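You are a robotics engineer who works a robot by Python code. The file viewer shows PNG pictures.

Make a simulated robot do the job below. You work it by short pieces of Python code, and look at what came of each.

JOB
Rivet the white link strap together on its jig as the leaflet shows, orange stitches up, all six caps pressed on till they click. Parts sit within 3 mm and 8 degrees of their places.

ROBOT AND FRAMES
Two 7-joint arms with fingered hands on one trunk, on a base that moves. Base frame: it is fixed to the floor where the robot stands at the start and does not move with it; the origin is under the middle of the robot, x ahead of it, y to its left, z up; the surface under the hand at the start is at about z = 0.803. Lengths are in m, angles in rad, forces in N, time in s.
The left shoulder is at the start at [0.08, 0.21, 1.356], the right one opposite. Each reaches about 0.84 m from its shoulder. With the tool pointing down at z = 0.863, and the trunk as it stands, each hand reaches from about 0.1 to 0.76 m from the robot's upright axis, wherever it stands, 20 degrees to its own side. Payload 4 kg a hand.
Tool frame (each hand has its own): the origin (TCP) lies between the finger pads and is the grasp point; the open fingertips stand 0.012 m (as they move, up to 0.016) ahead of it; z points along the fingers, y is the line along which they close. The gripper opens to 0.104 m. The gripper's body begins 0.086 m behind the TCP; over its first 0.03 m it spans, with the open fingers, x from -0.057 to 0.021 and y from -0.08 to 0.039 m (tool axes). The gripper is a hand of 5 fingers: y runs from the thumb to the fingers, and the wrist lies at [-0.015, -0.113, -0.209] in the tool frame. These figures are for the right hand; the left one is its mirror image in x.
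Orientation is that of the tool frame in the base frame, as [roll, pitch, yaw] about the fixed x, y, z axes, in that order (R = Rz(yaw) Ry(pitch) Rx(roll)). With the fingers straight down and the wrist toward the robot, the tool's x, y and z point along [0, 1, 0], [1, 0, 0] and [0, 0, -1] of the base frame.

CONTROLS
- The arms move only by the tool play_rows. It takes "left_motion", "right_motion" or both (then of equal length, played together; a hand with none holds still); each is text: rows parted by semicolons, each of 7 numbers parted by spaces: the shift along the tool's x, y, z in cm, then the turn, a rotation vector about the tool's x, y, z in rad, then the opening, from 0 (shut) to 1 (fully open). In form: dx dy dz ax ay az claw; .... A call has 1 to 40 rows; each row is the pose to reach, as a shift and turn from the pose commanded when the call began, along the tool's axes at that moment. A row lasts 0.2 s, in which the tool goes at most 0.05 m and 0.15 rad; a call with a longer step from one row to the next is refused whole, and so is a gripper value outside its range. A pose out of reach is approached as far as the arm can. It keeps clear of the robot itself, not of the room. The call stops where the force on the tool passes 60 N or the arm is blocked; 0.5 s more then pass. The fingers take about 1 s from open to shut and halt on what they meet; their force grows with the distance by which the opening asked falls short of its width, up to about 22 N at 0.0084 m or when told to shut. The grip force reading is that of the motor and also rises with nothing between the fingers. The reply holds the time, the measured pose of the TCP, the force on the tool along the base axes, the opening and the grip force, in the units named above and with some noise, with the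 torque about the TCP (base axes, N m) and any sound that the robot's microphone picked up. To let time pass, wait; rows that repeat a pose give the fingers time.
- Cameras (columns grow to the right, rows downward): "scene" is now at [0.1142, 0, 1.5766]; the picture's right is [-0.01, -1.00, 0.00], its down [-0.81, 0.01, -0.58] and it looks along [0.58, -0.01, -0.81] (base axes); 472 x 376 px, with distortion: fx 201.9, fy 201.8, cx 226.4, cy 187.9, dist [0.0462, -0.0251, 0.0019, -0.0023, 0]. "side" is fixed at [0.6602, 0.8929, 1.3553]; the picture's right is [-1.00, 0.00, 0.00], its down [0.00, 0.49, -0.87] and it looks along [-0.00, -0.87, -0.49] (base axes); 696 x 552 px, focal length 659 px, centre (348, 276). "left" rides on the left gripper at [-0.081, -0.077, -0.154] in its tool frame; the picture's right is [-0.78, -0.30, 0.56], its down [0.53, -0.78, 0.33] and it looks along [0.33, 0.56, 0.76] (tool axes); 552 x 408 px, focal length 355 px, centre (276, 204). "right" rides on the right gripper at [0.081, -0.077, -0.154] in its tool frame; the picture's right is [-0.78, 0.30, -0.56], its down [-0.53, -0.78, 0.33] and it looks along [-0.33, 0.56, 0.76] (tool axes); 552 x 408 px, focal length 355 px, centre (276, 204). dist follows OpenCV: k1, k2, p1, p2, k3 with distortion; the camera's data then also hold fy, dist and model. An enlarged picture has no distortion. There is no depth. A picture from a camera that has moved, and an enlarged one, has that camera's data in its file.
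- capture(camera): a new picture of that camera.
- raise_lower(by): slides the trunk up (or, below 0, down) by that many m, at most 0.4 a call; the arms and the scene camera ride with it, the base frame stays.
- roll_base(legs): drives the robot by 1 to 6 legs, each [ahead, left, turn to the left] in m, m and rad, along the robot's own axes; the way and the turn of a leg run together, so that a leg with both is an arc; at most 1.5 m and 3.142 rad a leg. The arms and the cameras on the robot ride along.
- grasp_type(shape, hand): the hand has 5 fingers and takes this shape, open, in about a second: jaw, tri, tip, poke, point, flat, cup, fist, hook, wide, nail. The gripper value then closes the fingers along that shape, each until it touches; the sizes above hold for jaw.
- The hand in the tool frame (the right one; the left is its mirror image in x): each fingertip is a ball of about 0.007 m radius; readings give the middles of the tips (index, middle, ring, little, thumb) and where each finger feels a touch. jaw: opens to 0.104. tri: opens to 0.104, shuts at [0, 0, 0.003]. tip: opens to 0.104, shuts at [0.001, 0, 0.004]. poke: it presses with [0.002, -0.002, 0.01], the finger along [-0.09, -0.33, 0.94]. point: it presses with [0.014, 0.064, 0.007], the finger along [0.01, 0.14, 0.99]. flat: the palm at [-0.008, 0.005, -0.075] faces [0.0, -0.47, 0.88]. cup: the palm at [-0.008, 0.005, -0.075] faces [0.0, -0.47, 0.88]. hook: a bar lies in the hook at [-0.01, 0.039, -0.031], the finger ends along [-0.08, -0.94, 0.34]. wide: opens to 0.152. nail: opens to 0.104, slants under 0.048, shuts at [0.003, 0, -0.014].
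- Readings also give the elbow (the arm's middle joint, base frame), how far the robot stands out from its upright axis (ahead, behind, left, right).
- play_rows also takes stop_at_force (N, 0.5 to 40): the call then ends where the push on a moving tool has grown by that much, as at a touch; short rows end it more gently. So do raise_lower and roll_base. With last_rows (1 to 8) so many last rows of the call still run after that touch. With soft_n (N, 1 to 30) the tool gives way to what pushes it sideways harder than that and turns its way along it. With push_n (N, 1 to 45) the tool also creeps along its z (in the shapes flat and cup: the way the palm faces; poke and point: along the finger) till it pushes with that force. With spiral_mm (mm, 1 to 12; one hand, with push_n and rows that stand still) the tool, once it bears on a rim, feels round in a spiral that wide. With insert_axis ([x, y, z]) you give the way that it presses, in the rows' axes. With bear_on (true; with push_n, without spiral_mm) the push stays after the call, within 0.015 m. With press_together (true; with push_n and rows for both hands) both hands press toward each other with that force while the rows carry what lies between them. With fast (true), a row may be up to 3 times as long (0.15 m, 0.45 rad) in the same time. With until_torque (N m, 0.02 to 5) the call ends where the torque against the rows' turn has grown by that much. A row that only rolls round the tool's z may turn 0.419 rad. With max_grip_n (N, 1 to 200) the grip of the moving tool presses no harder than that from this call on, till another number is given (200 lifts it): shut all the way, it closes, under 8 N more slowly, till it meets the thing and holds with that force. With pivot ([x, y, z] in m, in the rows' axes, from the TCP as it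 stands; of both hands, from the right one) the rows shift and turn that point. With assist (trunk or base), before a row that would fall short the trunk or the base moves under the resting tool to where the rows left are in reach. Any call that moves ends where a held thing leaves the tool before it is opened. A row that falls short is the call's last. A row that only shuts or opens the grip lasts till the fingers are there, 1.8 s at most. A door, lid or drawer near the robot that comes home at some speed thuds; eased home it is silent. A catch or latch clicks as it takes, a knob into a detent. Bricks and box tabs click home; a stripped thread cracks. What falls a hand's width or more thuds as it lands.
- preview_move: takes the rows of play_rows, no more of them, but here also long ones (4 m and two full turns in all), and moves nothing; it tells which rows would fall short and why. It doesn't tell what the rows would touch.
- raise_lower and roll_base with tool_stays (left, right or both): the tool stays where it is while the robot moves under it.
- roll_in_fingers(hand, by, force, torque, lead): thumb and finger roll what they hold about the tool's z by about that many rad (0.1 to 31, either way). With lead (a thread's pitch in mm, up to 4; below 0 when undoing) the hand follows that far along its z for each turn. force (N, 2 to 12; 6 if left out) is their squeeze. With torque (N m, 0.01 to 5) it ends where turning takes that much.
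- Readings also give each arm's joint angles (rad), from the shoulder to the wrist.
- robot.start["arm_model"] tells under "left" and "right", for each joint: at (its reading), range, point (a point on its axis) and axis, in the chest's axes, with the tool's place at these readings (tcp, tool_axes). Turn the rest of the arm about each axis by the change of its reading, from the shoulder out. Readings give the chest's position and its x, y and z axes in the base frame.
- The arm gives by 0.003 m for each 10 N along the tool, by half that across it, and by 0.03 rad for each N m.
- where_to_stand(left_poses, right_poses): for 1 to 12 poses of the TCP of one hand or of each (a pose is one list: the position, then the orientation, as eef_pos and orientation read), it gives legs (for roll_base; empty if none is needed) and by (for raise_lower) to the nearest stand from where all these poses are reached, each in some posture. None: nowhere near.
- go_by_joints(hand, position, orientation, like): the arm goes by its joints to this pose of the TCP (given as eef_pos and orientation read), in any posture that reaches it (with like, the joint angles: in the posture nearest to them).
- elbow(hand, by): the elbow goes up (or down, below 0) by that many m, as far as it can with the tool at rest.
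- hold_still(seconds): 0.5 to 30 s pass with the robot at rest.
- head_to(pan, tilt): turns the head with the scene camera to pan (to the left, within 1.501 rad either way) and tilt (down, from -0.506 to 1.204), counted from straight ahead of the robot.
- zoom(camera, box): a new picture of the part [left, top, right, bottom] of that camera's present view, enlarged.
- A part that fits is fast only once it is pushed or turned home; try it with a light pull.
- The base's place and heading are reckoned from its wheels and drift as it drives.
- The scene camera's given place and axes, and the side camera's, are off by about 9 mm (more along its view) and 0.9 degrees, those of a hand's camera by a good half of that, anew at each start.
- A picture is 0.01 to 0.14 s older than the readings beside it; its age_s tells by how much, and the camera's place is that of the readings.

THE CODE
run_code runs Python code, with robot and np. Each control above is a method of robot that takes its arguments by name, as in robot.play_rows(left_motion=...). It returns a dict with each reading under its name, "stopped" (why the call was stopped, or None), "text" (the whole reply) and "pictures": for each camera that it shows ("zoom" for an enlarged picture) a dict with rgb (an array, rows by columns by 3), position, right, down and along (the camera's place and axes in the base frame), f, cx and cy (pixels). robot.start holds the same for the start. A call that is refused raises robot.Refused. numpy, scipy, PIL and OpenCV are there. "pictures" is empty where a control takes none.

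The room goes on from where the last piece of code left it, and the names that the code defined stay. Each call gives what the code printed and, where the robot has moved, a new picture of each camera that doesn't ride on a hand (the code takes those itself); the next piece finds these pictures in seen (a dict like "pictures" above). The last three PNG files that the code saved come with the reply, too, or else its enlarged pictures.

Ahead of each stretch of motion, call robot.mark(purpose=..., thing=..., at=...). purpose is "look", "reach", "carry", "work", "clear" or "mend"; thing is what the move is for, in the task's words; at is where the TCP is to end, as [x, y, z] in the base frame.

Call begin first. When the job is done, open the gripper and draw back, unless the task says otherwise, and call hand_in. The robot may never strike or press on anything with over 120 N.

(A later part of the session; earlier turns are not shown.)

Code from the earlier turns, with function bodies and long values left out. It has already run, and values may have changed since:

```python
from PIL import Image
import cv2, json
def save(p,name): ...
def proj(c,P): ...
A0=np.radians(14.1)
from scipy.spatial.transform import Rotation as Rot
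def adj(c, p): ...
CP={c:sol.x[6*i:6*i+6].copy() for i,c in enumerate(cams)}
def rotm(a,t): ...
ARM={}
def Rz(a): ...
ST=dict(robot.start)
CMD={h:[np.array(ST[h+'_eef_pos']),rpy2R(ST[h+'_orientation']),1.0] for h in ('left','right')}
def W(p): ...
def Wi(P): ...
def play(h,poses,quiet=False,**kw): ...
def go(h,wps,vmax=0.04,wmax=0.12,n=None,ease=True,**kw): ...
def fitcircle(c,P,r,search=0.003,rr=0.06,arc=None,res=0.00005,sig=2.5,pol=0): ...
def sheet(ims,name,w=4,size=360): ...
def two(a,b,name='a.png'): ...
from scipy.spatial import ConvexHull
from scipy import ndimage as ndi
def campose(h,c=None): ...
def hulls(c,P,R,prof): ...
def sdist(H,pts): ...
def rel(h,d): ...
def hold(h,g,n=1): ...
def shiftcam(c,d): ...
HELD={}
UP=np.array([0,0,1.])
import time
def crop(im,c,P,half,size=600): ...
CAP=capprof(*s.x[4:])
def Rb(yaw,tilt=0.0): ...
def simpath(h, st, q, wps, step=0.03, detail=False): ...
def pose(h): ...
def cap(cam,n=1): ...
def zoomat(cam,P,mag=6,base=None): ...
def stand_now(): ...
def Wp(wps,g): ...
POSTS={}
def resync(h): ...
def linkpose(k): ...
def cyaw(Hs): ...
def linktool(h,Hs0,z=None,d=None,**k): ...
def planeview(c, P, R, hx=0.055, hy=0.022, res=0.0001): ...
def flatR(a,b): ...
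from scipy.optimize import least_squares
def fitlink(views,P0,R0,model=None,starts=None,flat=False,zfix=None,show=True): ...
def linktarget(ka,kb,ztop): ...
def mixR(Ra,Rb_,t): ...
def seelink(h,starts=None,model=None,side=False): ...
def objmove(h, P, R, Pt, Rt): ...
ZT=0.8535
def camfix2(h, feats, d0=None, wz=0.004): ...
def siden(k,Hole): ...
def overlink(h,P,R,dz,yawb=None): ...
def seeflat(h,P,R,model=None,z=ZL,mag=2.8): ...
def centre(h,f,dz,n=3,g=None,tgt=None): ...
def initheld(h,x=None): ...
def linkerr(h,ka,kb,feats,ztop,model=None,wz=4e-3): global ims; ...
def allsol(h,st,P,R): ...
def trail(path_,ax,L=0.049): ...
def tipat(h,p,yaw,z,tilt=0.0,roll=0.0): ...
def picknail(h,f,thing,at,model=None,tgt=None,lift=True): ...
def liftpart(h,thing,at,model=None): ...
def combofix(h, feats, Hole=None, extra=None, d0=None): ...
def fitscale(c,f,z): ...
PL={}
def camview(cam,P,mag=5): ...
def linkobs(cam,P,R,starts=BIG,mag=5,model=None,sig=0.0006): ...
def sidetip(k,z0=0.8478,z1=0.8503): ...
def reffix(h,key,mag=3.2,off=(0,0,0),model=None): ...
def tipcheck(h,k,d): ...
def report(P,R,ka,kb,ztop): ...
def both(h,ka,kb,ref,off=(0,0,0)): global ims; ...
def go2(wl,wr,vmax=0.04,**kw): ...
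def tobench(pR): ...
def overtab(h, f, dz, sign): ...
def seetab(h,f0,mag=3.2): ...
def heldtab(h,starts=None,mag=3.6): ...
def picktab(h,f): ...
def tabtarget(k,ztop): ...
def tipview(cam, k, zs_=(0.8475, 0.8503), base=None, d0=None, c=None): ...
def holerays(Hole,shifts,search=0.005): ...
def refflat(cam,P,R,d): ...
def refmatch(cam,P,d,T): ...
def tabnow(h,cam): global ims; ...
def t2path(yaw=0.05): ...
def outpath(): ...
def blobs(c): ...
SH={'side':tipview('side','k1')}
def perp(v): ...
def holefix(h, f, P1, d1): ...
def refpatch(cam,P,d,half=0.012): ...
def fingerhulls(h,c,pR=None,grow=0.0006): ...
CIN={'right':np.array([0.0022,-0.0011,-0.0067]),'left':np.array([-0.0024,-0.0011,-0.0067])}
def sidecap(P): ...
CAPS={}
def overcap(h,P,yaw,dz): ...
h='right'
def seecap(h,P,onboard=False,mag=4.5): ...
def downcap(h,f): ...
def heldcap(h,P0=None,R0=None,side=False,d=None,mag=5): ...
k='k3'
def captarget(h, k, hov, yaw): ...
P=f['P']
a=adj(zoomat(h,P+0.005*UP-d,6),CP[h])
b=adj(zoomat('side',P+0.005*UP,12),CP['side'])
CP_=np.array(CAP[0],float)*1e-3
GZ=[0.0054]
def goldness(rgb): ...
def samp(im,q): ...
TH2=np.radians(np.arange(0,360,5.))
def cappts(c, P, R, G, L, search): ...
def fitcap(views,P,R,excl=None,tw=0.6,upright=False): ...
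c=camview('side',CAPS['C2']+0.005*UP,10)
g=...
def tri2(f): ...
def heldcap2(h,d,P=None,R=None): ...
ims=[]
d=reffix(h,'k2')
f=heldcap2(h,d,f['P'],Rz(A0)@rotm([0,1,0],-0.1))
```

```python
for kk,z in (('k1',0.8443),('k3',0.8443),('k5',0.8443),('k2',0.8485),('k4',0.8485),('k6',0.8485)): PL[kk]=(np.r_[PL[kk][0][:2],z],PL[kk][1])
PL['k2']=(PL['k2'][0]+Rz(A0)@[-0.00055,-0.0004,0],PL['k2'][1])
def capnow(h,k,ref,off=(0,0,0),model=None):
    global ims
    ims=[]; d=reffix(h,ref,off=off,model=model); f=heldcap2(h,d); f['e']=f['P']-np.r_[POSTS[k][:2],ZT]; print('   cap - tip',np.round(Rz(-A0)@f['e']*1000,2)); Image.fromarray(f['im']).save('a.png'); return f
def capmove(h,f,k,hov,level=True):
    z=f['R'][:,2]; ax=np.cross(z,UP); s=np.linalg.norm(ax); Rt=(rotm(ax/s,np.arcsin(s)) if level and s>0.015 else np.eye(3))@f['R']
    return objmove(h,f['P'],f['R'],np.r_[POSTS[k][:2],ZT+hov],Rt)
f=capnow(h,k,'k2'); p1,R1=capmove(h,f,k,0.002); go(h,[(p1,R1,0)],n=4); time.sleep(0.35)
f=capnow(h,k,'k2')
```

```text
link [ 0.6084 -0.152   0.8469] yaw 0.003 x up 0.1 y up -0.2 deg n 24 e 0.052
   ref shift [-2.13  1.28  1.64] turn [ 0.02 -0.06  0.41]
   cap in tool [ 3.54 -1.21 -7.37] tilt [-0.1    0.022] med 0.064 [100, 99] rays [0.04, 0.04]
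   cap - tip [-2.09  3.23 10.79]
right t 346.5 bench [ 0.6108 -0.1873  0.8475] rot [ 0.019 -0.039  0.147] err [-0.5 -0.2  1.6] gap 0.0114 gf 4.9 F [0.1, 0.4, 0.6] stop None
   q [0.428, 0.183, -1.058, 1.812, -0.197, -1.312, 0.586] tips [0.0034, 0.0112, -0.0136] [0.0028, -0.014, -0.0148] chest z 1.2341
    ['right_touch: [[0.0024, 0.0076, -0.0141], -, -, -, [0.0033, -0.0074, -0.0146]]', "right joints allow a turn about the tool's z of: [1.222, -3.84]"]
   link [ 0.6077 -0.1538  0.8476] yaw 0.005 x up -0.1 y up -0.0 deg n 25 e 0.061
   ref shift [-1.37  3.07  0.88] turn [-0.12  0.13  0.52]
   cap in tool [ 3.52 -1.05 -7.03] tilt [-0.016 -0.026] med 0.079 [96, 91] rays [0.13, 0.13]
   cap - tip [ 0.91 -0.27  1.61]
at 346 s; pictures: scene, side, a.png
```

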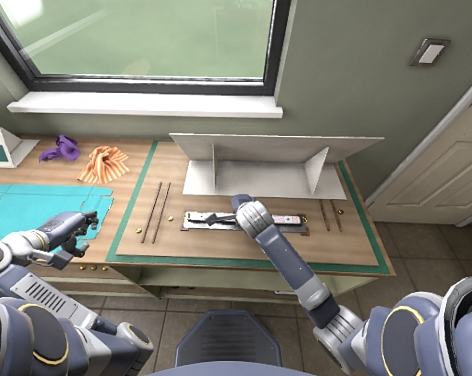

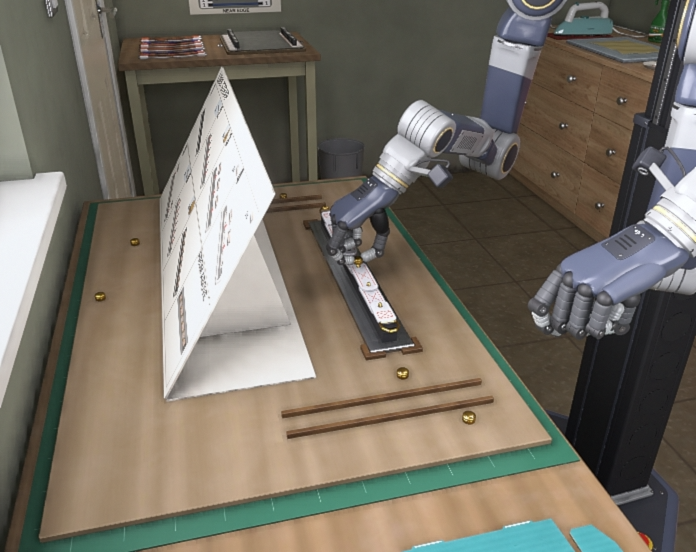

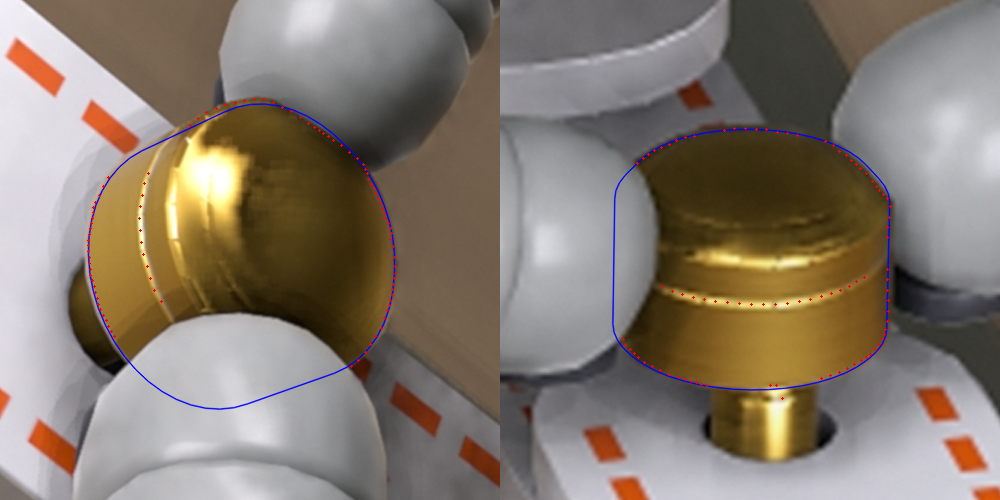

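```python
p0=CMD[h][0]-f['e']*[0.9,0.9,0]; R0_=CMD[h][1]
r=play(h,[(p0-UP*z,R0_,0) for z in (0.0005,0.002,0.0035,0.005,0.0065,0.008)],stop_at_force=4); time.sleep(0.3)
f=capnow(h,k,'k2'); save(zoomat('side',f['P'],10),'b.png')
```

```text
right t 347.9 bench [ 0.6096 -0.1869  0.8417] rot [ 0.019 -0.039  0.147] err [-0.9 -0.1  3.8] gap 0.012 gf 4.9 F [0.2, 0.8, 3.0] stop None
   q [0.442, 0.157, -1.056, 1.799, -0.211, -1.283, 0.572] tips [0.0034, 0.0112, -0.0136] [0.003, -0.0141, -0.0162] chest z 1.2342
    ['right_touch: [[0.0029, 0.0066, -0.0141], -, -, -, [0.0036, -0.0083, -0.0147]]', "right joints allow a turn about the tool's z of: [1.222, -3.84]"]
   link [ 0.6081 -0.1528  0.8486] yaw 0.014 x up -0.0 y up -0.6 deg n 24 e 0.050
   ref shift [-1.77  2.08 -0.13] turn [-0.09 -0.49  1.06]
   cap in tool [ 4.77 -1.13 -8.95] tilt [-0.    -0.089] med 0.066 [95, 107] rays [0.06, 0.06]
   cap - tip [ 0.07 -0.13 -3.55]
at 348 s; pictures: scene, side, a.png, b.png
```

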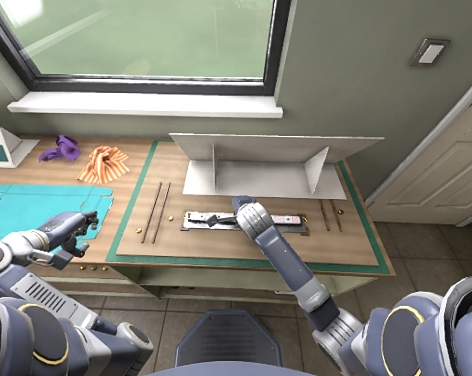

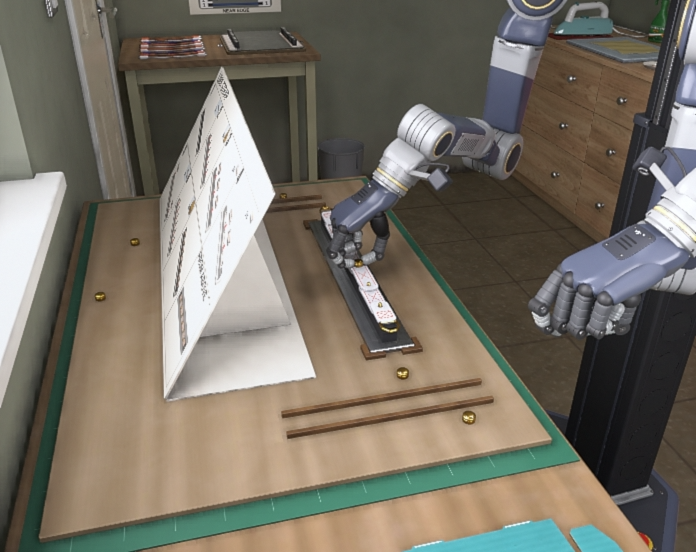

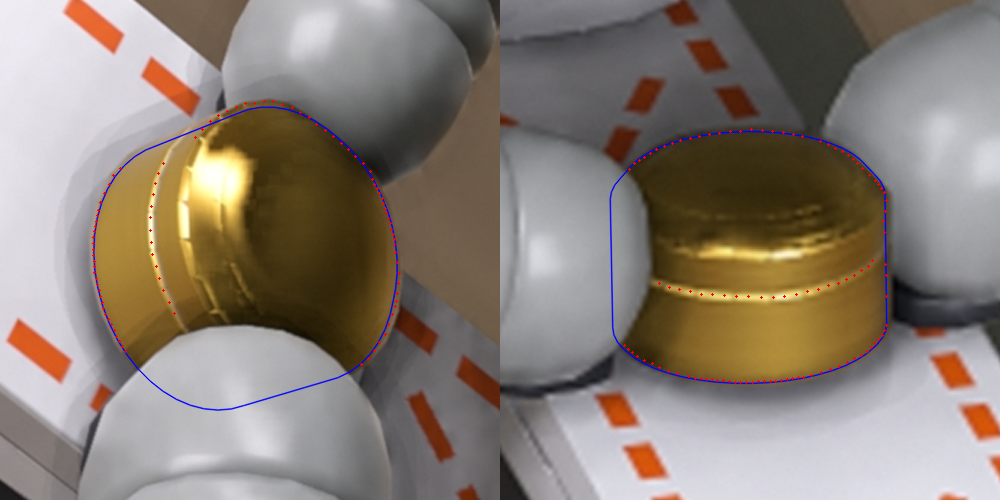

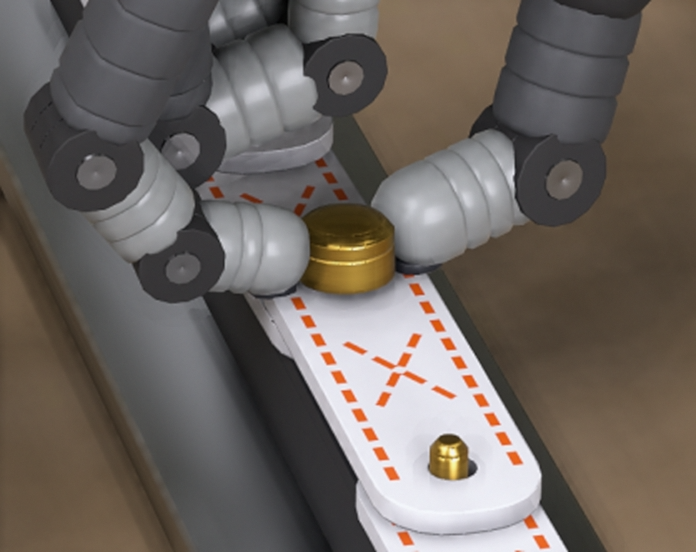

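```python
robot.mark(purpose='clear',thing='cap',at=list(rel(h,[0,0,0.03])))
p0=rel(h,[0,0.0005,0.0012]); play(h,[(p0,CMD[h][1],0),(p0,CMD[h][1],0.26)],quiet=True); time.sleep(0.2)
def capon(k,show=True):
    P=np.r_[POSTS[k][:2],ZT-0.004]; b=shiftcam(camview('side',P+0.005*UP,12),SHS[k]); g=fitcap([b],P,np.eye(3)); c=g['views'][0]; v=g['Ps'][0]-c['position']
    U=Rz(A0)[:,1]; X=c['position']+v*((P-c['position'])@U)/(v@U); ims.append(g['im'])
    print('  ',k,'cap n %.2f, bottom over the link %.2f mm'%((Rz(-A0)@(X-P))[0]*1000,(X[2]-0.8485)*1000),'tilt',np.round(g['tilt'][:2],3),'med %.2f'%g['med']); return X,g
SHS={'k3':SH['side']}; ims=[]; capon('k3'); sheet(ims,'a.png',size=500)
resync('right'); resync('left')
pr,Rr=overcap('right',CAPS['C6'],0.0,0.018); p0=Wi(CMD['right'][0]); Rn=Rz(-A0)@CMD['right'][1]
wr=[(p0+[0,0,0.028],Rn),((0.63,-0.42,0.885),Rr),(pr+[0,0.005,0.03],Rr),(pr,Rr)]
pl,Rl=overcap('left',CAPS['C2'],0.0,0.018); wl=[(pl+[-0.015,0.025,0.05],Rl),(pl,Rl)]
for hh,w in (('right',wr),('left',wl)): m,q=simpath(hh,stand_now(),np.array(ST[hh+'_joint angles']),w+[(w[-1][0]-[0,0,0.018],w[-1][1])]); print(m,np.round(q,2))
```

```text
k3 cap n 1.43, bottom over the link 1.07 mm tilt [-0.009 -0.021] med 0.09
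{'leaf': 0.112, 'sill': 0.364, 'wall': 0.369, 'guss': 0.054, 'jm': 0.575, 'err': 0.0, 'table': 0.103} [ 1.11  0.34 -0.59  1.45  0.48 -1.15 -0.49]
{'leaf': 0.17, 'sill': 0.389, 'wall': 0.423, 'guss': 0.16, 'jm': 0.188, 'err': 0.0, 'table': 0.114} [ 0.25  0.01 -0.2   1.76  0.08 -1.13 -0.12]
at 350 s; pictures: scene, side, a.png
```

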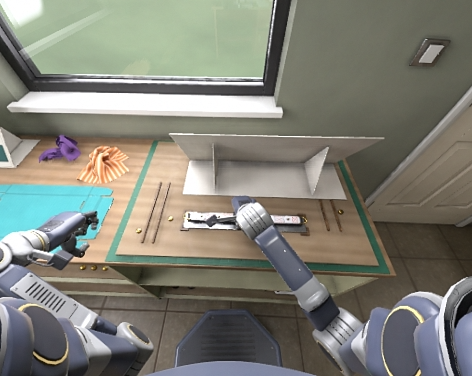

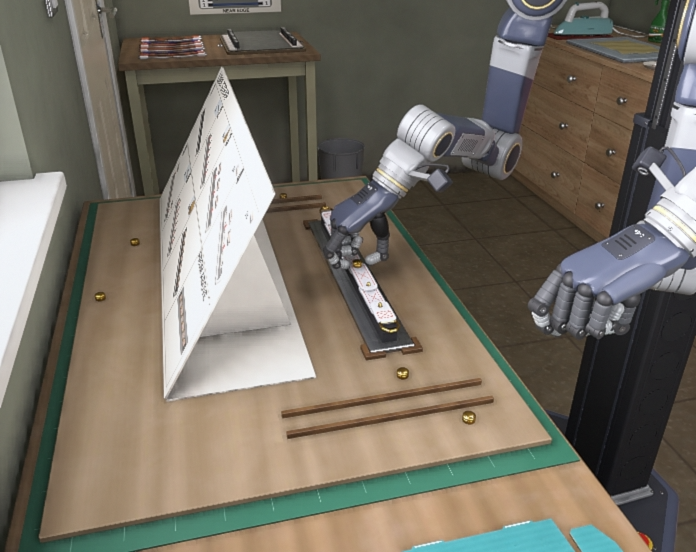

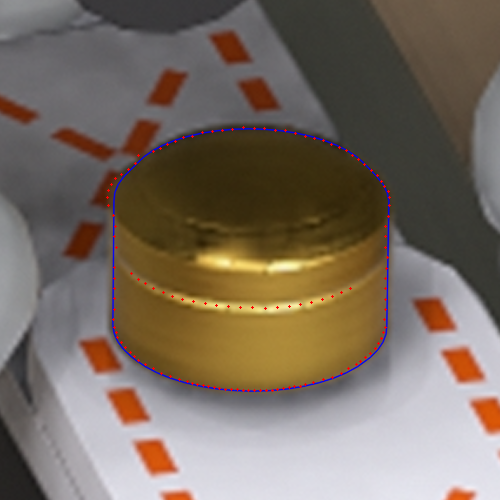

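```python
robot.mark(purpose='reach',thing='cap',at=list(CAPS['C2']+CIN['left'][2]*UP))
go2(Wp(wl,0.26),Wp(wr,0.26)); time.sleep(0.35)
fl=seecap('left',CAPS['C2']); fr=seecap('right',CAPS['C6']); two(fl['im'],fr['im']); ims=[]; capon('k3'); save(zoomat('side',W([0.607,-0.15,0.85]),5),'b.png')
```

```text
left t 354.4 bench [0.6118 0.0576 0.8235] rot [-0.001 -0.001 -0.004] err [0.5 0.6 0.6] gap 0.0271 gf 0.1 F [-0.4, 0.8, -0.1] stop None
   q [0.25, 0.026, -0.187, 1.813, 0.091, -1.196, -0.133] tips [-0.003, 0.0206, -0.0134] [-0.0017, -0.022, -0.0142] chest z 1.2349
    ["left joints allow a turn about the tool's z of: [3.491, -1.745]", "right joints allow a turn about the tool's z of: [3.316, -2.618]"]
right t 354.4 bench [ 0.6626 -0.5676  0.8243] rot [ 0.     0.005 -0.002] err [-2.3  0.   1.4] gap 0.0268 gf 0.0 F [0.1, -0.6, 0.3] stop None
   q [1.124, 0.349, -0.595, 1.513, 0.475, -1.22, -0.461] tips [0.0015, 0.0198, -0.0142] [0.0021, -0.0212, -0.0149] chest z 1.2349
    ["left joints allow a turn about the tool's z of: [3.491, -1.745]", "right joints allow a turn about the tool's z of: [3.316, -2.618]"]
   cap [0.6099 0.0559 0.8116] dz 0.5 in tool [-3.34 -0.74 11.42] med 0.14
   cap [ 0.6687 -0.5672  0.8116] dz 0.2 in tool [ 0.96  7.29 12.49] med 0.10
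   k3 cap n 1.36, bottom over the link 1.04 mm tilt [ 0.005 -0.026] med 0.08
at 354 s; pictures: scene, side, a.png, b.png
```

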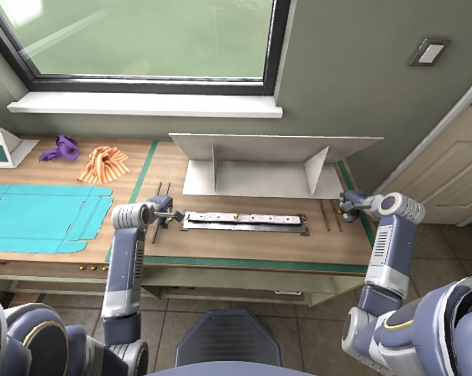

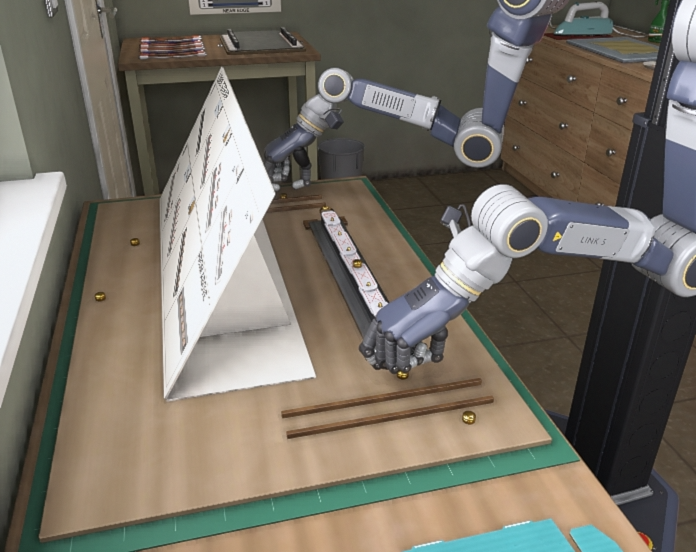

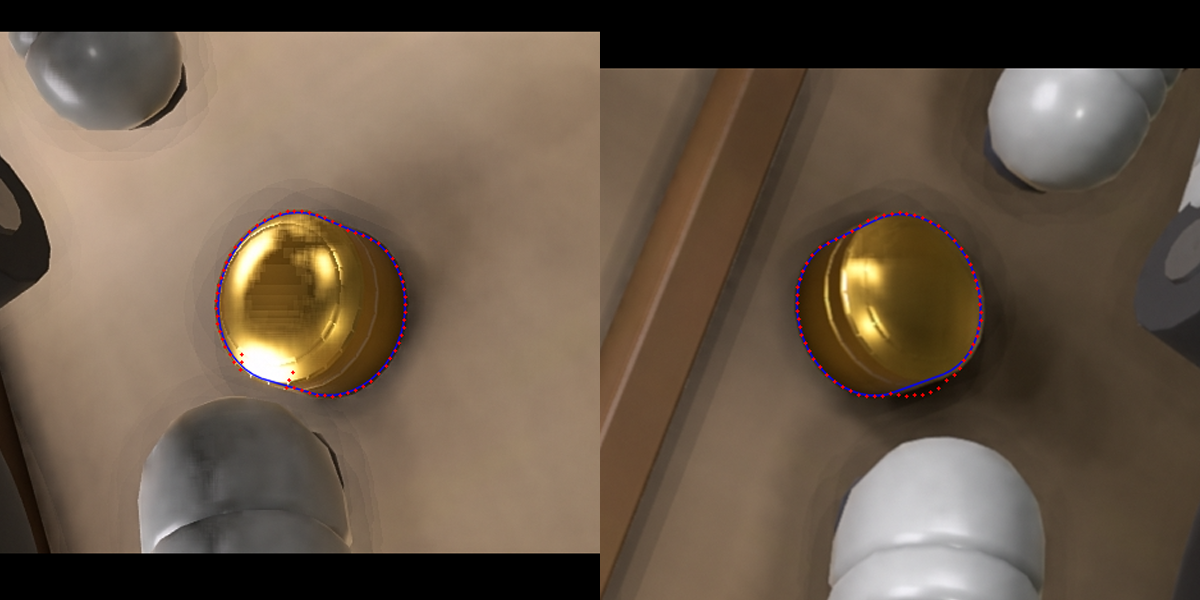

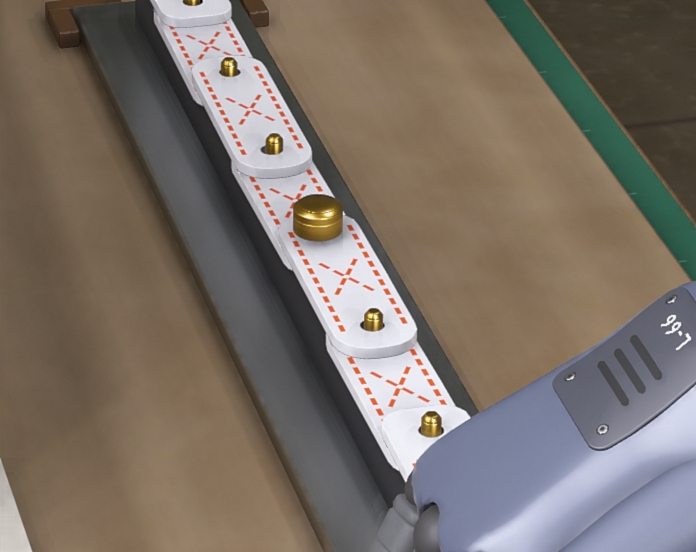

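```python
CIN['right'][0]=0.0029; CIN['left'][0]=-0.0029
ims=[]
for kk in ('k1','k2','k4','k5','k6'): SHS[kk]=tipview('side',kk)
sheet(ims,'b.png',w=5,size=280)
def pickcap(h,f):
    f=downcap(h,f); e=f['T']-CIN[h]
    if abs(e[0])>0.0009:
        p0,R0_,g=CMD[h]; play(h,[(p0+R0_@(e*[1,1,0]),R0_,g)]*2,push_n=1.5); time.sleep(0.2); f=seecap(h,f['P'],onboard=True)
    play(h,hold(h,0.0,6),push_n=3.5,max_grip_n=5); assert ST[h+'_gripper_force']>3 and ST[h+'_finger_gap']>0.008
    HELD[h]=(np.array([CIN[h][0]*1.2,-0.0012,-0.0072]),np.diag([1,-1,-1.])); return f
def liftcap(h,k):
    robot.mark(purpose='carry',thing='cap',at=list(np.r_[POSTS[k][:2],0.842])); p0,R0_,_=CMD[h]
    play(h,[(p0+UP*z,R0_,0) for z in (0.004,0.012,0.02,0.028)]); time.sleep(0.25); resync(h)
    p_,R_=campose(h); P=p_+R_@HELD[h][0]; a=adj(zoomat(h,P+0.005*UP,6),CP[h]); f=fitcap([a],P,np.eye(3),excl=[[fingerhulls(h,a,(p_,R_),grow=0.0)[1]]],tw=2)
    print('   in tool',np.round(R_.T@(f['Ps'][0]-p_)*1000,2),'tilt',np.round(f['tilt'][:2],3),f['n'],'%.2f'%f['med']); Image.fromarray(f['im']).save('a.png'); return f
h='right'; robot.mark(purpose='reach',thing='cap',at=list(fr['P']+CIN[h][2]*UP)); f=pickcap(h,fr); f=liftcap(h,'k4')
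```

```text
side k1 lateral -0.10 up 0.20 width 5.60
    side k2 lateral 0.10 up 0.16 width 5.70
    side k4 lateral 0.43 up -0.33 width 5.55
    side k5 lateral 0.15 up -0.49 width 5.60
    side k6 lateral 0.05 up -0.40 width 5.40
right t 355.6 bench [ 0.6721 -0.5686  0.808 ] rot [ 0.     0.005 -0.002] err [-1.2  1.3  1.3] gap 0.0268 gf 0.1 F [0.2, -0.1, 0.0] stop None
   q [1.098, 0.365, -0.597, 1.436, 0.482, -1.155, -0.466] tips [0.0015, 0.0198, -0.0142] [0.0021, -0.0212, -0.0149] chest z 1.2349
    ["right joints allow a turn about the tool's z of: [3.142, -1.92]"]
   cap [ 0.6695 -0.5673  0.8116] dz 0.2 in tool [ 1.94 -2.85 -3.82] med 0.09
right t 356.8 bench [ 0.6712 -0.569   0.8048] rot [ 0.     0.003 -0.002] err [0. 0. 0.] gap 0.0273 gf 0.1 F [-0.3, -0.9, 1.7] stop None
   q [1.103, 0.356, -0.593, 1.436, 0.482, -1.15, -0.476] tips [0.0014, 0.0204, -0.0146] [0.0021, -0.0212, -0.0149] chest z 1.2348
    ['right_touch: [[0.0057, 0.0157, -0.0067], -, -, -, -]', "right joints allow a turn about the tool's z of: [3.142, -1.92]"]
   cap [ 0.6708 -0.5668  0.8116] dz -0.4 in tool [ 2.91 -1.17 -6.71] med 0.08
right t 359.0 bench [ 0.6713 -0.5702  0.8056] rot [-0.001  0.002 -0.002] err [0. 0. 0.] gap 0.0114 gf 4.5 F [-0.2, 0.3, 4.5] stop None
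   q [1.101, 0.356, -0.593, 1.435, 0.483, -1.148, -0.476] tips [0.0032, 0.0112, -0.013] [0.0031, -0.0144, -0.0157] chest z 1.2349
    ['right_touch: [[0.004, 0.011, -0.0114], -, -, -, [0.0032, -0.0094, -0.0151]]', "right joints allow a turn about the tool's z of: [3.142, -1.92]"]
right t 360.3 bench [ 0.6682 -0.5702  0.8317] rot [-0.001  0.005 -0.003] err [-3.1 -0.7 -1.9] gap 0.0109 gf 4.8 F [-0.1, 0.0, 0.3] stop None
   q [1.1, 0.38, -0.581, 1.504, 0.48, -1.234, -0.442] tips [0.0037, 0.0119, -0.0133] [0.0031, -0.0144, -0.0157] chest z 1.2349
    ['right_touch: [[0.0037, 0.0066, -0.0145], -, -, -, [0.0034, -0.0089, -0.0153]]', "right joints allow a turn about the tool's z of: [3.316, -2.443]"]
   in tool [ 3.25 -1.56 -7.22] tilt [0.057 0.019] [98] 0.06
at 360 s; pictures: scene, side, b.png, a.png
```

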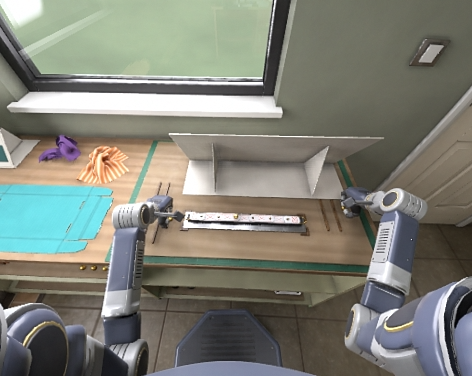

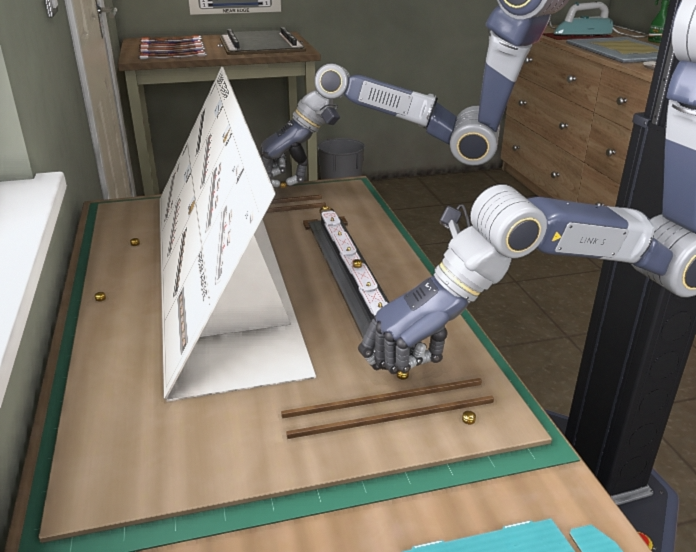

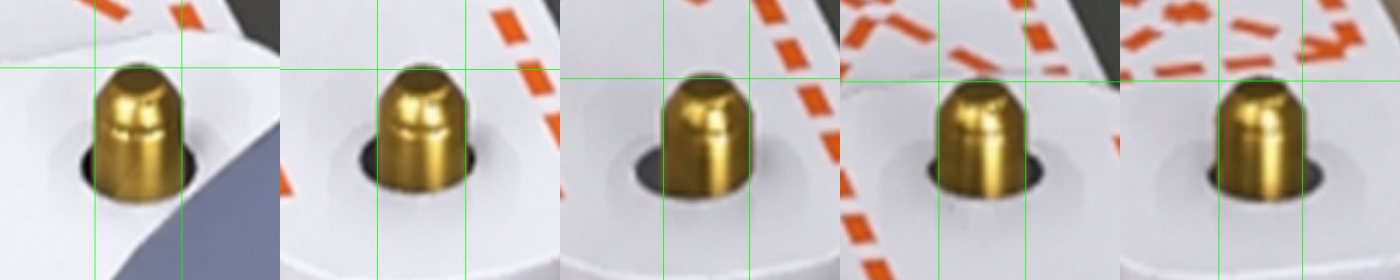

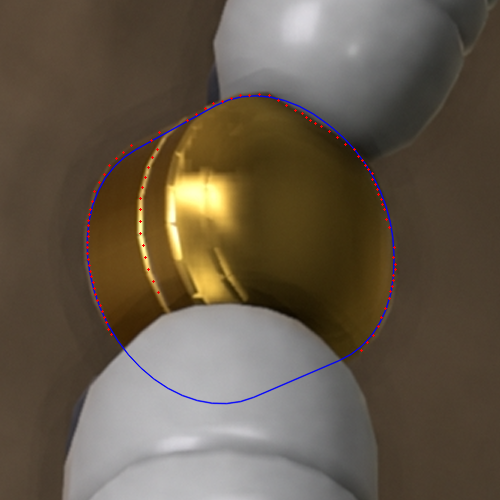

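```python
k='k4'; SH['side']=SHS[k]; HELD[h]=(np.array([0.0033,-0.0013,-0.0072]),rotm([1,0,0],0.035)@np.diag([1,-1,-1.])); print(Rz(-A0)@CMD[h][1]@HELD[h][1][:,2])
def calref(h,k,ref,model=None,off=(0,0,0)):
    d=reffix(h,ref,off=off,model=model); P=np.r_[POSTS[k][:2],ZT]; c=shiftcam(adj(zoomat(h,P-d,8),CP[h]),d); g=fitcircle(c,P,0.00155,search=0.002,rr=0.06,res=0.000025); ims.append(g['im'])
    e=g['P']-P; print('   tip',k,np.round(Rz(-A0)@e*1000,2)[:2],'score %.2f'%g['s']); return d,e
def carrycap(h,k,via,yaw,off,vmax=0.036):
    pt,Rtt=captarget(h,k,0.010,yaw); Rend=Rz(-A0)@Rtt; pt=Wi(pt)+off
    w=[(p,Rend if R is None else R) for p,R in via]+[(pt+[0,0.03 if via[-1][0][1]>pt[1] else -0.03,0.014],Rend),(pt,Rend)]
    m=simpath(h,stand_now(),np.array(ST[h+'_joint angles']),w)[0]; print(m); assert m['leaf']>0.012 and m['err']<0.002 and m['guss']>0.01 and m['sill']>0.005
    go(h,Wp(w,0),vmax=vmax); time.sleep(0.35)
p0=Wi(CMD[h][0]); carrycap(h,k,[(p0+[-0.012,0.03,0.03],None),((0.62,-0.40,0.882),None)],0.05,np.array([0.002,-0.004,0]))
ims=[]; d,e=calref(h,k,'k3'); ims.append(cap(h)['rgb']); sheet(ims,'b.png',size=450)
```

```text
[3.65867643e-02 9.12187073e-04 9.99330064e-01]
{'leaf': 0.118, 'sill': 0.371, 'wall': 0.367, 'guss': 0.057, 'jm': 0.547, 'err': 0.0, 'table': 0.117}
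right t 363.4 bench [ 0.6134 -0.2469  0.8542] rot [-0.002 -0.034  0.052] err [ 1.9  1.6 -2.1] gap 0.0105 gf 5.5 F [-1.2, 1.3, -0.3] stop None
   q [0.562, 0.058, -0.97, 1.902, -0.232, -1.312, 0.424] tips [0.0037, 0.0119, -0.0133] [0.0024, -0.0151, -0.0148] chest z 1.2345
    ['right_touch: [[0.0023, 0.0074, -0.0133], -, -, -, [0.0021, -0.0093, -0.0136]]', "right joints allow a turn about the tool's z of: [1.047, -4.014]"]
   link [ 0.6088 -0.2123  0.8442] yaw 0.028 x up 0.4 y up -0.4 deg n 16 e 0.100
   ref shift [-1.09  2.71  0.07] turn [ 0.45 -0.39 -0.37]
   tip k4 [-0.16  1.54] score 0.12
at 363 s; pictures: scene, side, b.png
```

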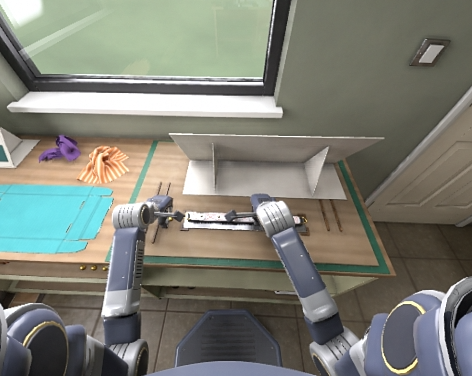

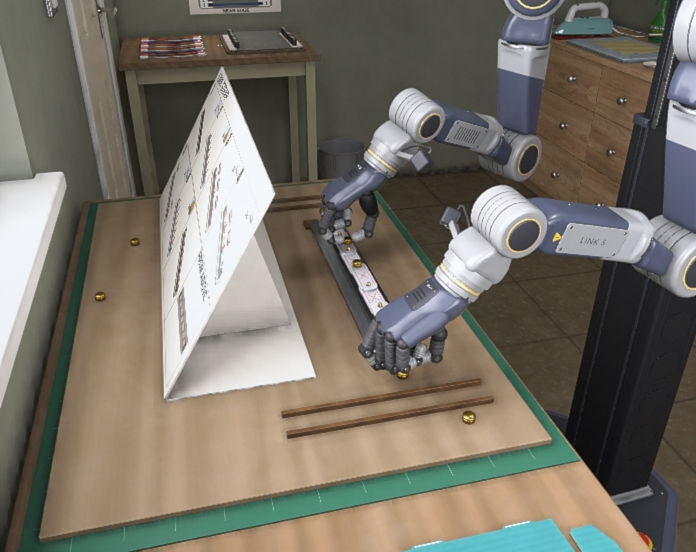

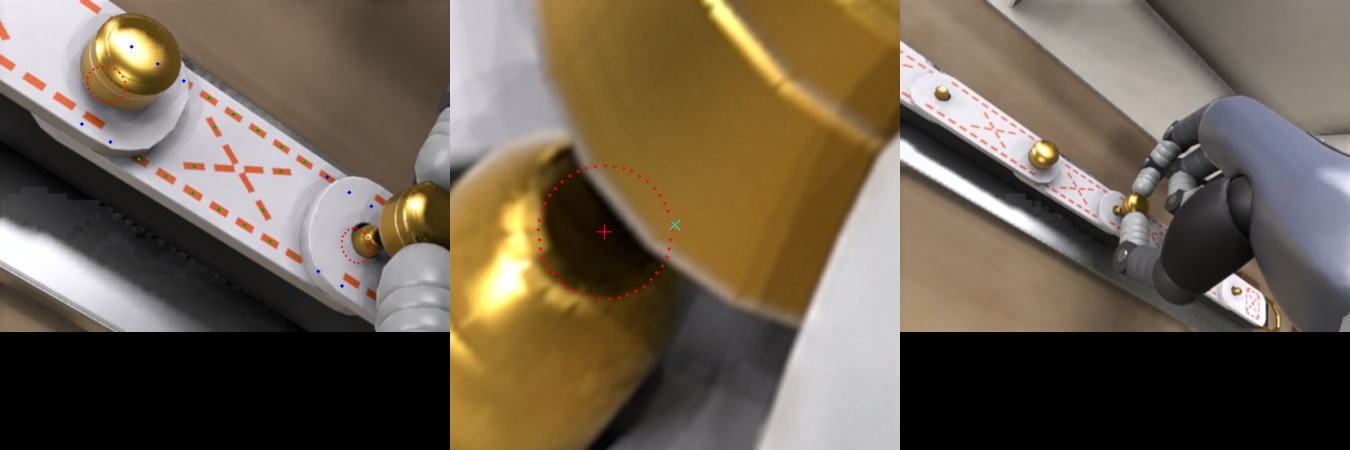

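```python
import inspect
print(PL['k3'].keys() if isinstance(PL['k3'],dict) else PL['k3'])
print({k:np.round(Rz(-A0)@(v['P']-np.r_[POSTS[k][:2],v['P'][2]])*1000,2) for k,v in PL.items()} if isinstance(PL['k3'],dict) else '')
h='right';k='k4'
ims=[]; d,e=calref(h,k,'k3'); print(d)
f=capnow(h,k,'k3')
```

```text
(array([ 0.64045008, -0.05521827,  0.8443    ]), array([[-0.27644351, -0.96103017,  0.        ],
       [ 0.96103017, -0.27644351,  0.        ],
       [ 0.        ,  0.        ,  1.        ]]))

   link [ 0.6088 -0.2123  0.8442] yaw 0.027 x up 0.4 y up -0.4 deg n 16 e 0.099
   ref shift [-1.11  2.72  0.1 ] turn [ 0.44 -0.43 -0.38]
   tip k4 [-0.16  1.54] score 0.13
[-0.00173908  0.00236878  0.00010393]
   link [ 0.6088 -0.2123  0.8442] yaw 0.027 x up 0.4 y up -0.4 deg n 16 e 0.100
   ref shift [-1.11  2.72  0.1 ] turn [ 0.44 -0.42 -0.37]
   cap in tool [ 2.72 -1.26 -6.92] tilt [-0.02 -0.02] med 0.074 [103, 111] rays [0.37, 0.37]
   cap - tip [ 1.44 -1.47  7.11]
at 363 s; pictures: a.png
```

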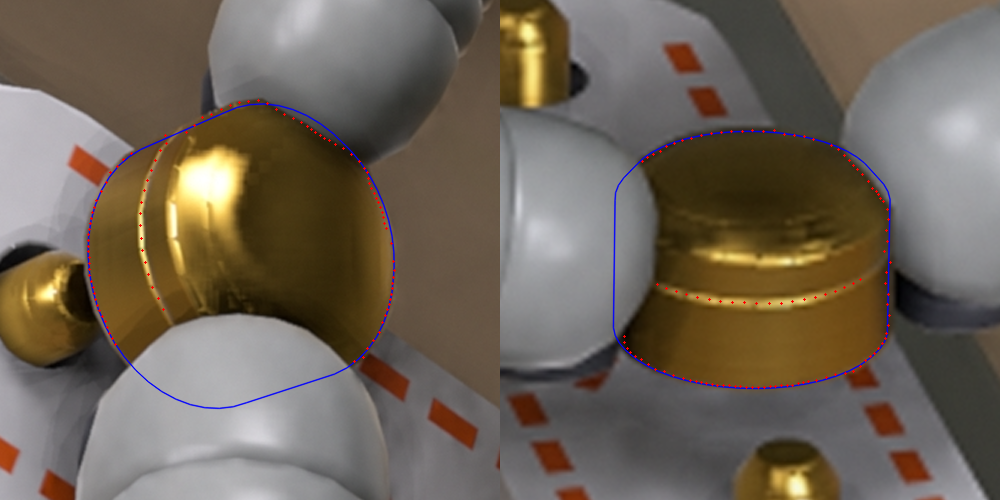

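```python
PL['k3']=(PL['k3'][0]+Rz(A0)@np.array([0.0001,-0.0013,0]),PL['k3'][1])
ims=[]; d,e=calref(h,k,'k3'); Image.fromarray(ims[-1]).save('b.png')
f=capnow(h,k,'k3')
```

```text
link [ 0.6088 -0.2123  0.8442] yaw 0.028 x up 0.5 y up -0.4 deg n 17 e 0.097
   ref shift [-1.    1.42  0.07] turn [ 0.51 -0.41 -0.35]
   tip k4 [-0.32  1.2 ] score 0.12
   link [ 0.6088 -0.2123  0.8442] yaw 0.028 x up 0.5 y up -0.4 deg n 17 e 0.096
   ref shift [-1.01  1.42  0.08] turn [ 0.47 -0.42 -0.36]
   cap in tool [ 2.83 -1.42 -6.63] tilt [-0.021 -0.017] med 0.069 [99, 113] rays [0.02, 0.02]
   cap - tip [ 1.38 -2.66  6.8 ]
at 363 s; pictures: b.png, a.png
```

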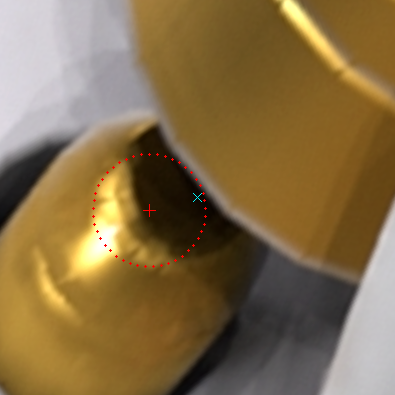

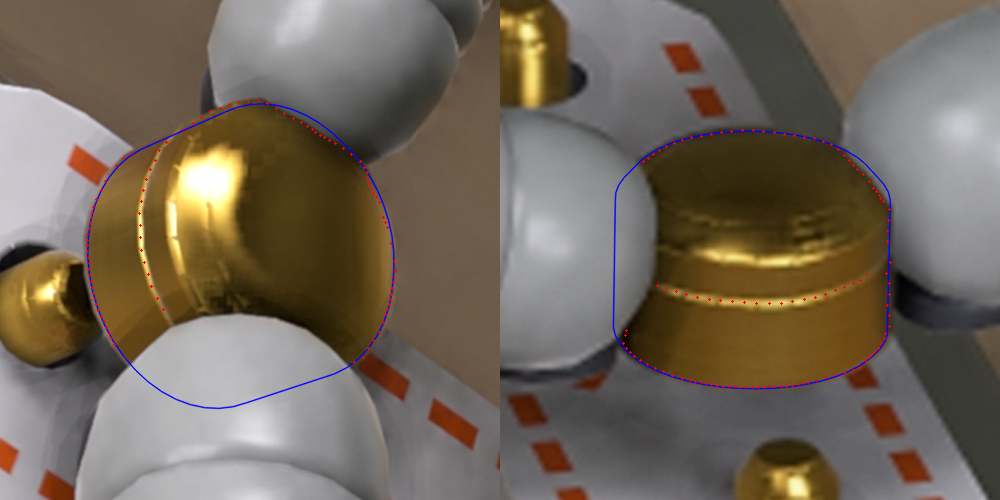

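```python
p1,R1=capmove(h,f,k,0.002)
robot.mark(purpose='carry',thing='cap',at=list(p1-0.006*UP))
p0,R0_,_=CMD[h]
play(h,[(p0+(p1-p0)*np.array([t1,t1,t2]),mixR(R0_,R1,t1),0) for t1,t2 in ((0.6,0.35),(1,0.75),(1,1))]); time.sleep(0.35)
f=capnow(h,k,'k3')
```

```text
right t 364.9 bench [ 0.6114 -0.2447  0.8494] rot [-0.016 -0.016  0.051] err [ 1.6  1.1 -2.2] gap 0.0105 gf 4.8 F [0.0, -0.3, 0.5] stop None
   q [0.641, 0.098, -1.093, 1.883, -0.225, -1.342, 0.469] tips [0.0037, 0.0119, -0.0133] [0.0024, -0.0151, -0.0148] chest z 1.2345
    ['right_touch: [[0.0033, 0.0066, -0.0131], -, -, -, [0.0021, -0.0082, -0.0137]]', "right joints allow a turn about the tool's z of: [1.047, -4.014]"]
   link [ 0.6096 -0.2129  0.844 ] yaw 0.028 x up 0.4 y up -0.3 deg n 17 e 0.091
   ref shift [-1.82  1.98  0.29] turn [ 0.39 -0.33 -0.34]
   cap in tool [ 2.85 -1.42 -6.68] tilt [-0.     0.003] med 0.059 [95, 95] rays [0.0, 0.0]
   cap - tip [0.61 0.44 3.54]
at 365 s; pictures: scene, side, a.png
```

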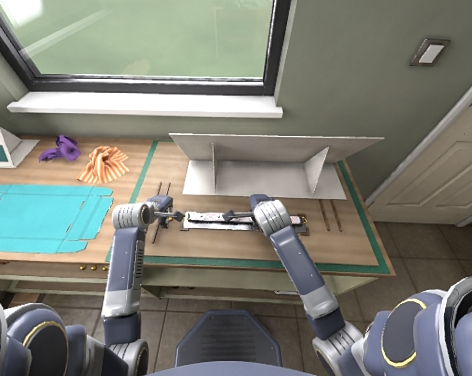

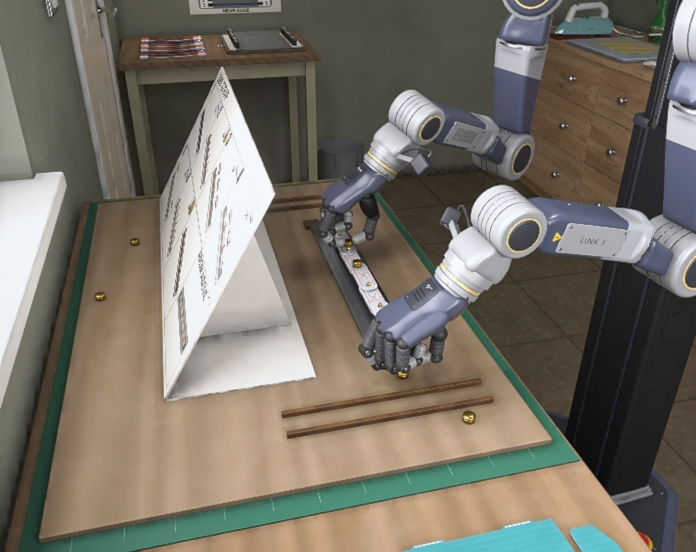

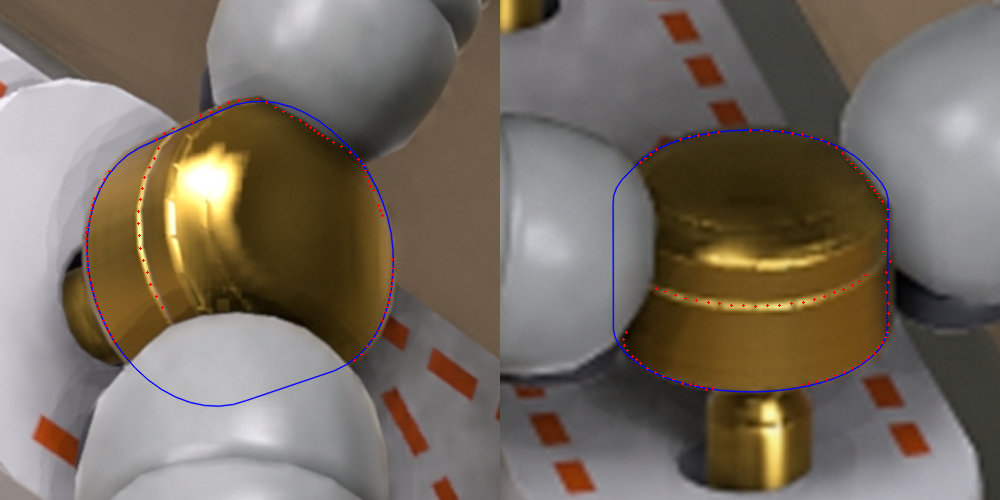

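```python
p0,R0_,_=CMD[h]; e=f['e']*[1,1,0]*0.6
r=play(h,[(p0-e*min(1,z/0.003)-z*UP,R0_,0) for z in (0.002,0.004,0.0058,0.0072,0.0085)],stop_at_force=4); time.sleep(0.3)
print([l for l in r['text'].split('\n') if 'sound' in l.lower() or 'heard' in l.lower()])
f=capnow(h,k,'k3')
```

```text
right t 366.2 bench [ 0.611  -0.2453  0.8433] rot [-0.016 -0.016  0.051] err [1.6 0.8 0.2] gap 0.0105 gf 5.2 F [0.3, 0.7, 0.3] stop None
   q [0.654, 0.068, -1.086, 1.869, -0.239, -1.309, 0.452] tips [0.0037, 0.0119, -0.0133] [0.0024, -0.0151, -0.0148] chest z 1.2345
    ['right_touch: [[0.0032, 0.0069, -0.0133], -, -, -, [0.0014, -0.0092, -0.0146]]', "right joints allow a turn about the tool's z of: [1.047, -4.014]"]
[]
   link [ 0.6108 -0.2115  0.8435] yaw 0.029 x up 0.3 y up -0.4 deg n 17 e 0.096
   ref shift [-2.96  0.59  0.76] turn [ 0.35 -0.36 -0.28]
   cap in tool [ 2.79 -1.47 -6.54] tilt [0.003 0.002] med 0.066 [99, 112] rays [0.01, 0.01]
   cap - tip [ 0.35 -1.23 -3.53]
at 366 s; pictures: scene, side, a.png
```

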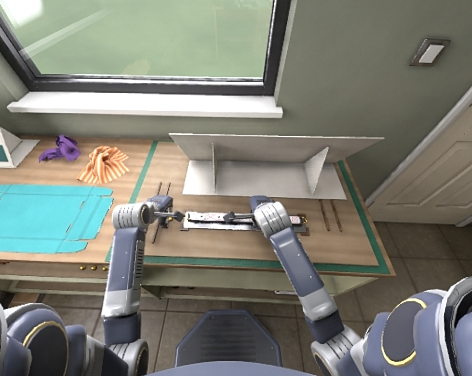

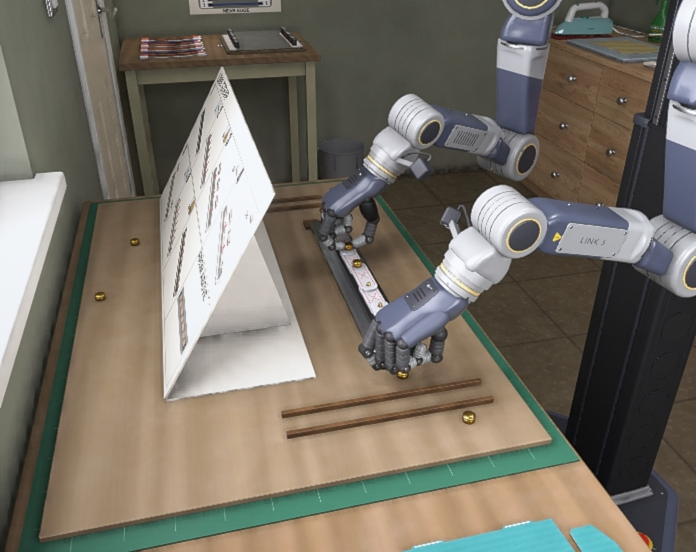

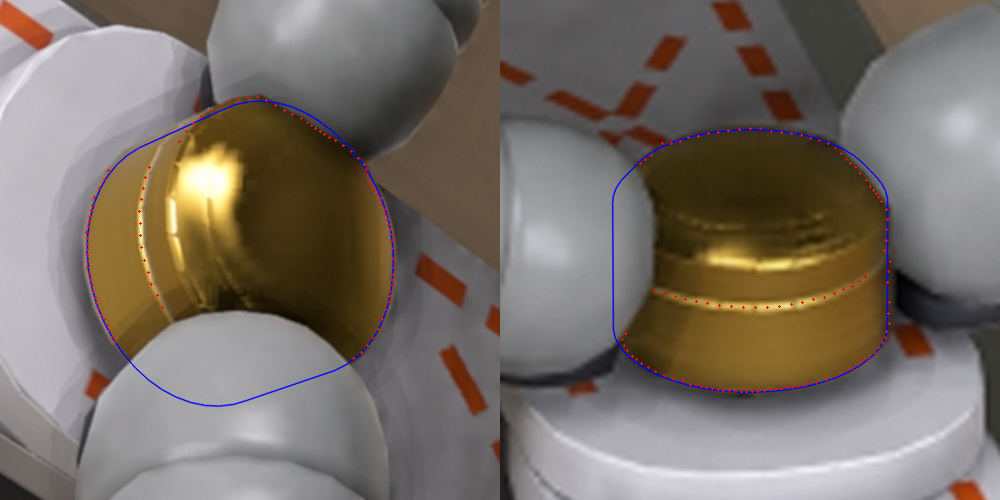

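```python
def pokeR(h,yaw):
    fd=np.array([-0.09 if h=='right' else 0.09,-0.33,0.94]); fd/=np.linalg.norm(fd); R0=Rb(yaw); v=R0@fd; ax=np.cross(v,-UP); s=np.linalg.norm(ax)
    return rotm(ax/s,np.arcsin(s))@R0
def poketip(h): return np.array([0.002 if h=='right' else -0.002,-0.002,0.010])
ZCAP=0.860
def overpost(h,k,dz,yaw=0.0,off=(0,0,0)):
    R=pokeR(h,yaw); P=Wi(np.r_[POSTS[k][:2],ZCAP]); return P+np.array(off)+[0,0,dz]-R@poketip(h),R
print(ARM['right']['lim'])
w=[(Wi(CMD[h][0])+[0,0,0.02],Rb(0.05)),overpost(h,'k4',0.016),overpost(h,'k4',0),overpost(h,'k4',0.015),overpost(h,'k3',0.015),overpost(h,'k3',0)]
print(simpath(h,stand_now(),np.array(ST[h+'_joint angles']),w,detail=True))
print(np.round(pokeR(h,0),3), Wi(pose('left')[0]))
```

```text
[[-1.8675   1.8675 ]
 [-1.15192  2.16421]
 [-2.56563  2.56563]
 [ 0.03491  2.56563]
 [-2.86234  2.86234]
 [-2.00713  2.00713]
 [-3.00197  3.00197]]
    [ 0.611 -0.245  0.844] q [ 0.65  0.07 -1.09  1.87 -0.24 -1.31  0.45] elbow [ 0.25 -0.4   0.93] {'leaf': 0.165, 'sill': 0.387, 'wall': 0.424, 'guss': 0.158}
    [ 0.609 -0.246  0.863] q [ 0.63  0.14 -1.08  1.91 -0.17 -1.4   0.48] elbow [ 0.27 -0.41  0.94] {'leaf': 0.156, 'sill': 0.386, 'wall': 0.425, 'guss': 0.162}
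    [ 0.606 -0.244  0.886] q [ 0.68 -0.38 -0.9   2.04 -0.42 -0.81  0.25] elbow [ 0.14 -0.32  0.96] {'leaf': 0.171, 'sill': 0.401, 'wall': 0.443, 'guss': 0.179}
    [ 0.606 -0.244  0.87 ] q [ 0.67 -0.4  -0.86  2.   -0.42 -0.74  0.24] elbow [ 0.14 -0.32  0.96] {'leaf': 0.179, 'sill': 0.402, 'wall': 0.443, 'guss': 0.177}
    [ 0.606 -0.244  0.885] q [ 0.68 -0.38 -0.9   2.04 -0.42 -0.8   0.25] elbow [ 0.14 -0.32  0.96] {'leaf': 0.171, 'sill': 0.401, 'wall': 0.443, 'guss': 0.179}
    [ 0.605 -0.184  0.885] q [ 0.81 -0.35 -1.24  1.93 -0.69 -0.87  0.51] elbow [ 0.16 -0.32  0.96] {'leaf': 0.172, 'sill': 0.402, 'wall': 0.444, 'guss': 0.139}
    [ 0.605 -0.184  0.87 ] q [ 0.79 -0.37 -1.19  1.9  -0.7  -0.81  0.53] elbow [ 0.16 -0.32  0.96] {'leaf': 0.179, 'sill': 0.403, 'wall': 0.444, 'guss': 0.136}
({'leaf': 0.156, 'sill': 0.386, 'wall': 0.424, 'guss': 0.136, 'jm': 0.526, 'err': 0.0, 'table': 0.131}, array([ 0.78562172, -0.36950923, -1.18662482,  1.89630381, -0.69870552,
       -0.8113902 ,  0.52788601]))
[[-0.015  0.944  0.33 ]
 [ 0.996 -0.015  0.09 ]
 [ 0.09   0.33  -0.94 ]] [0.6111602  0.05866829 0.8225    ]
at 366 s; pictures: none, as the robot has not moved
```

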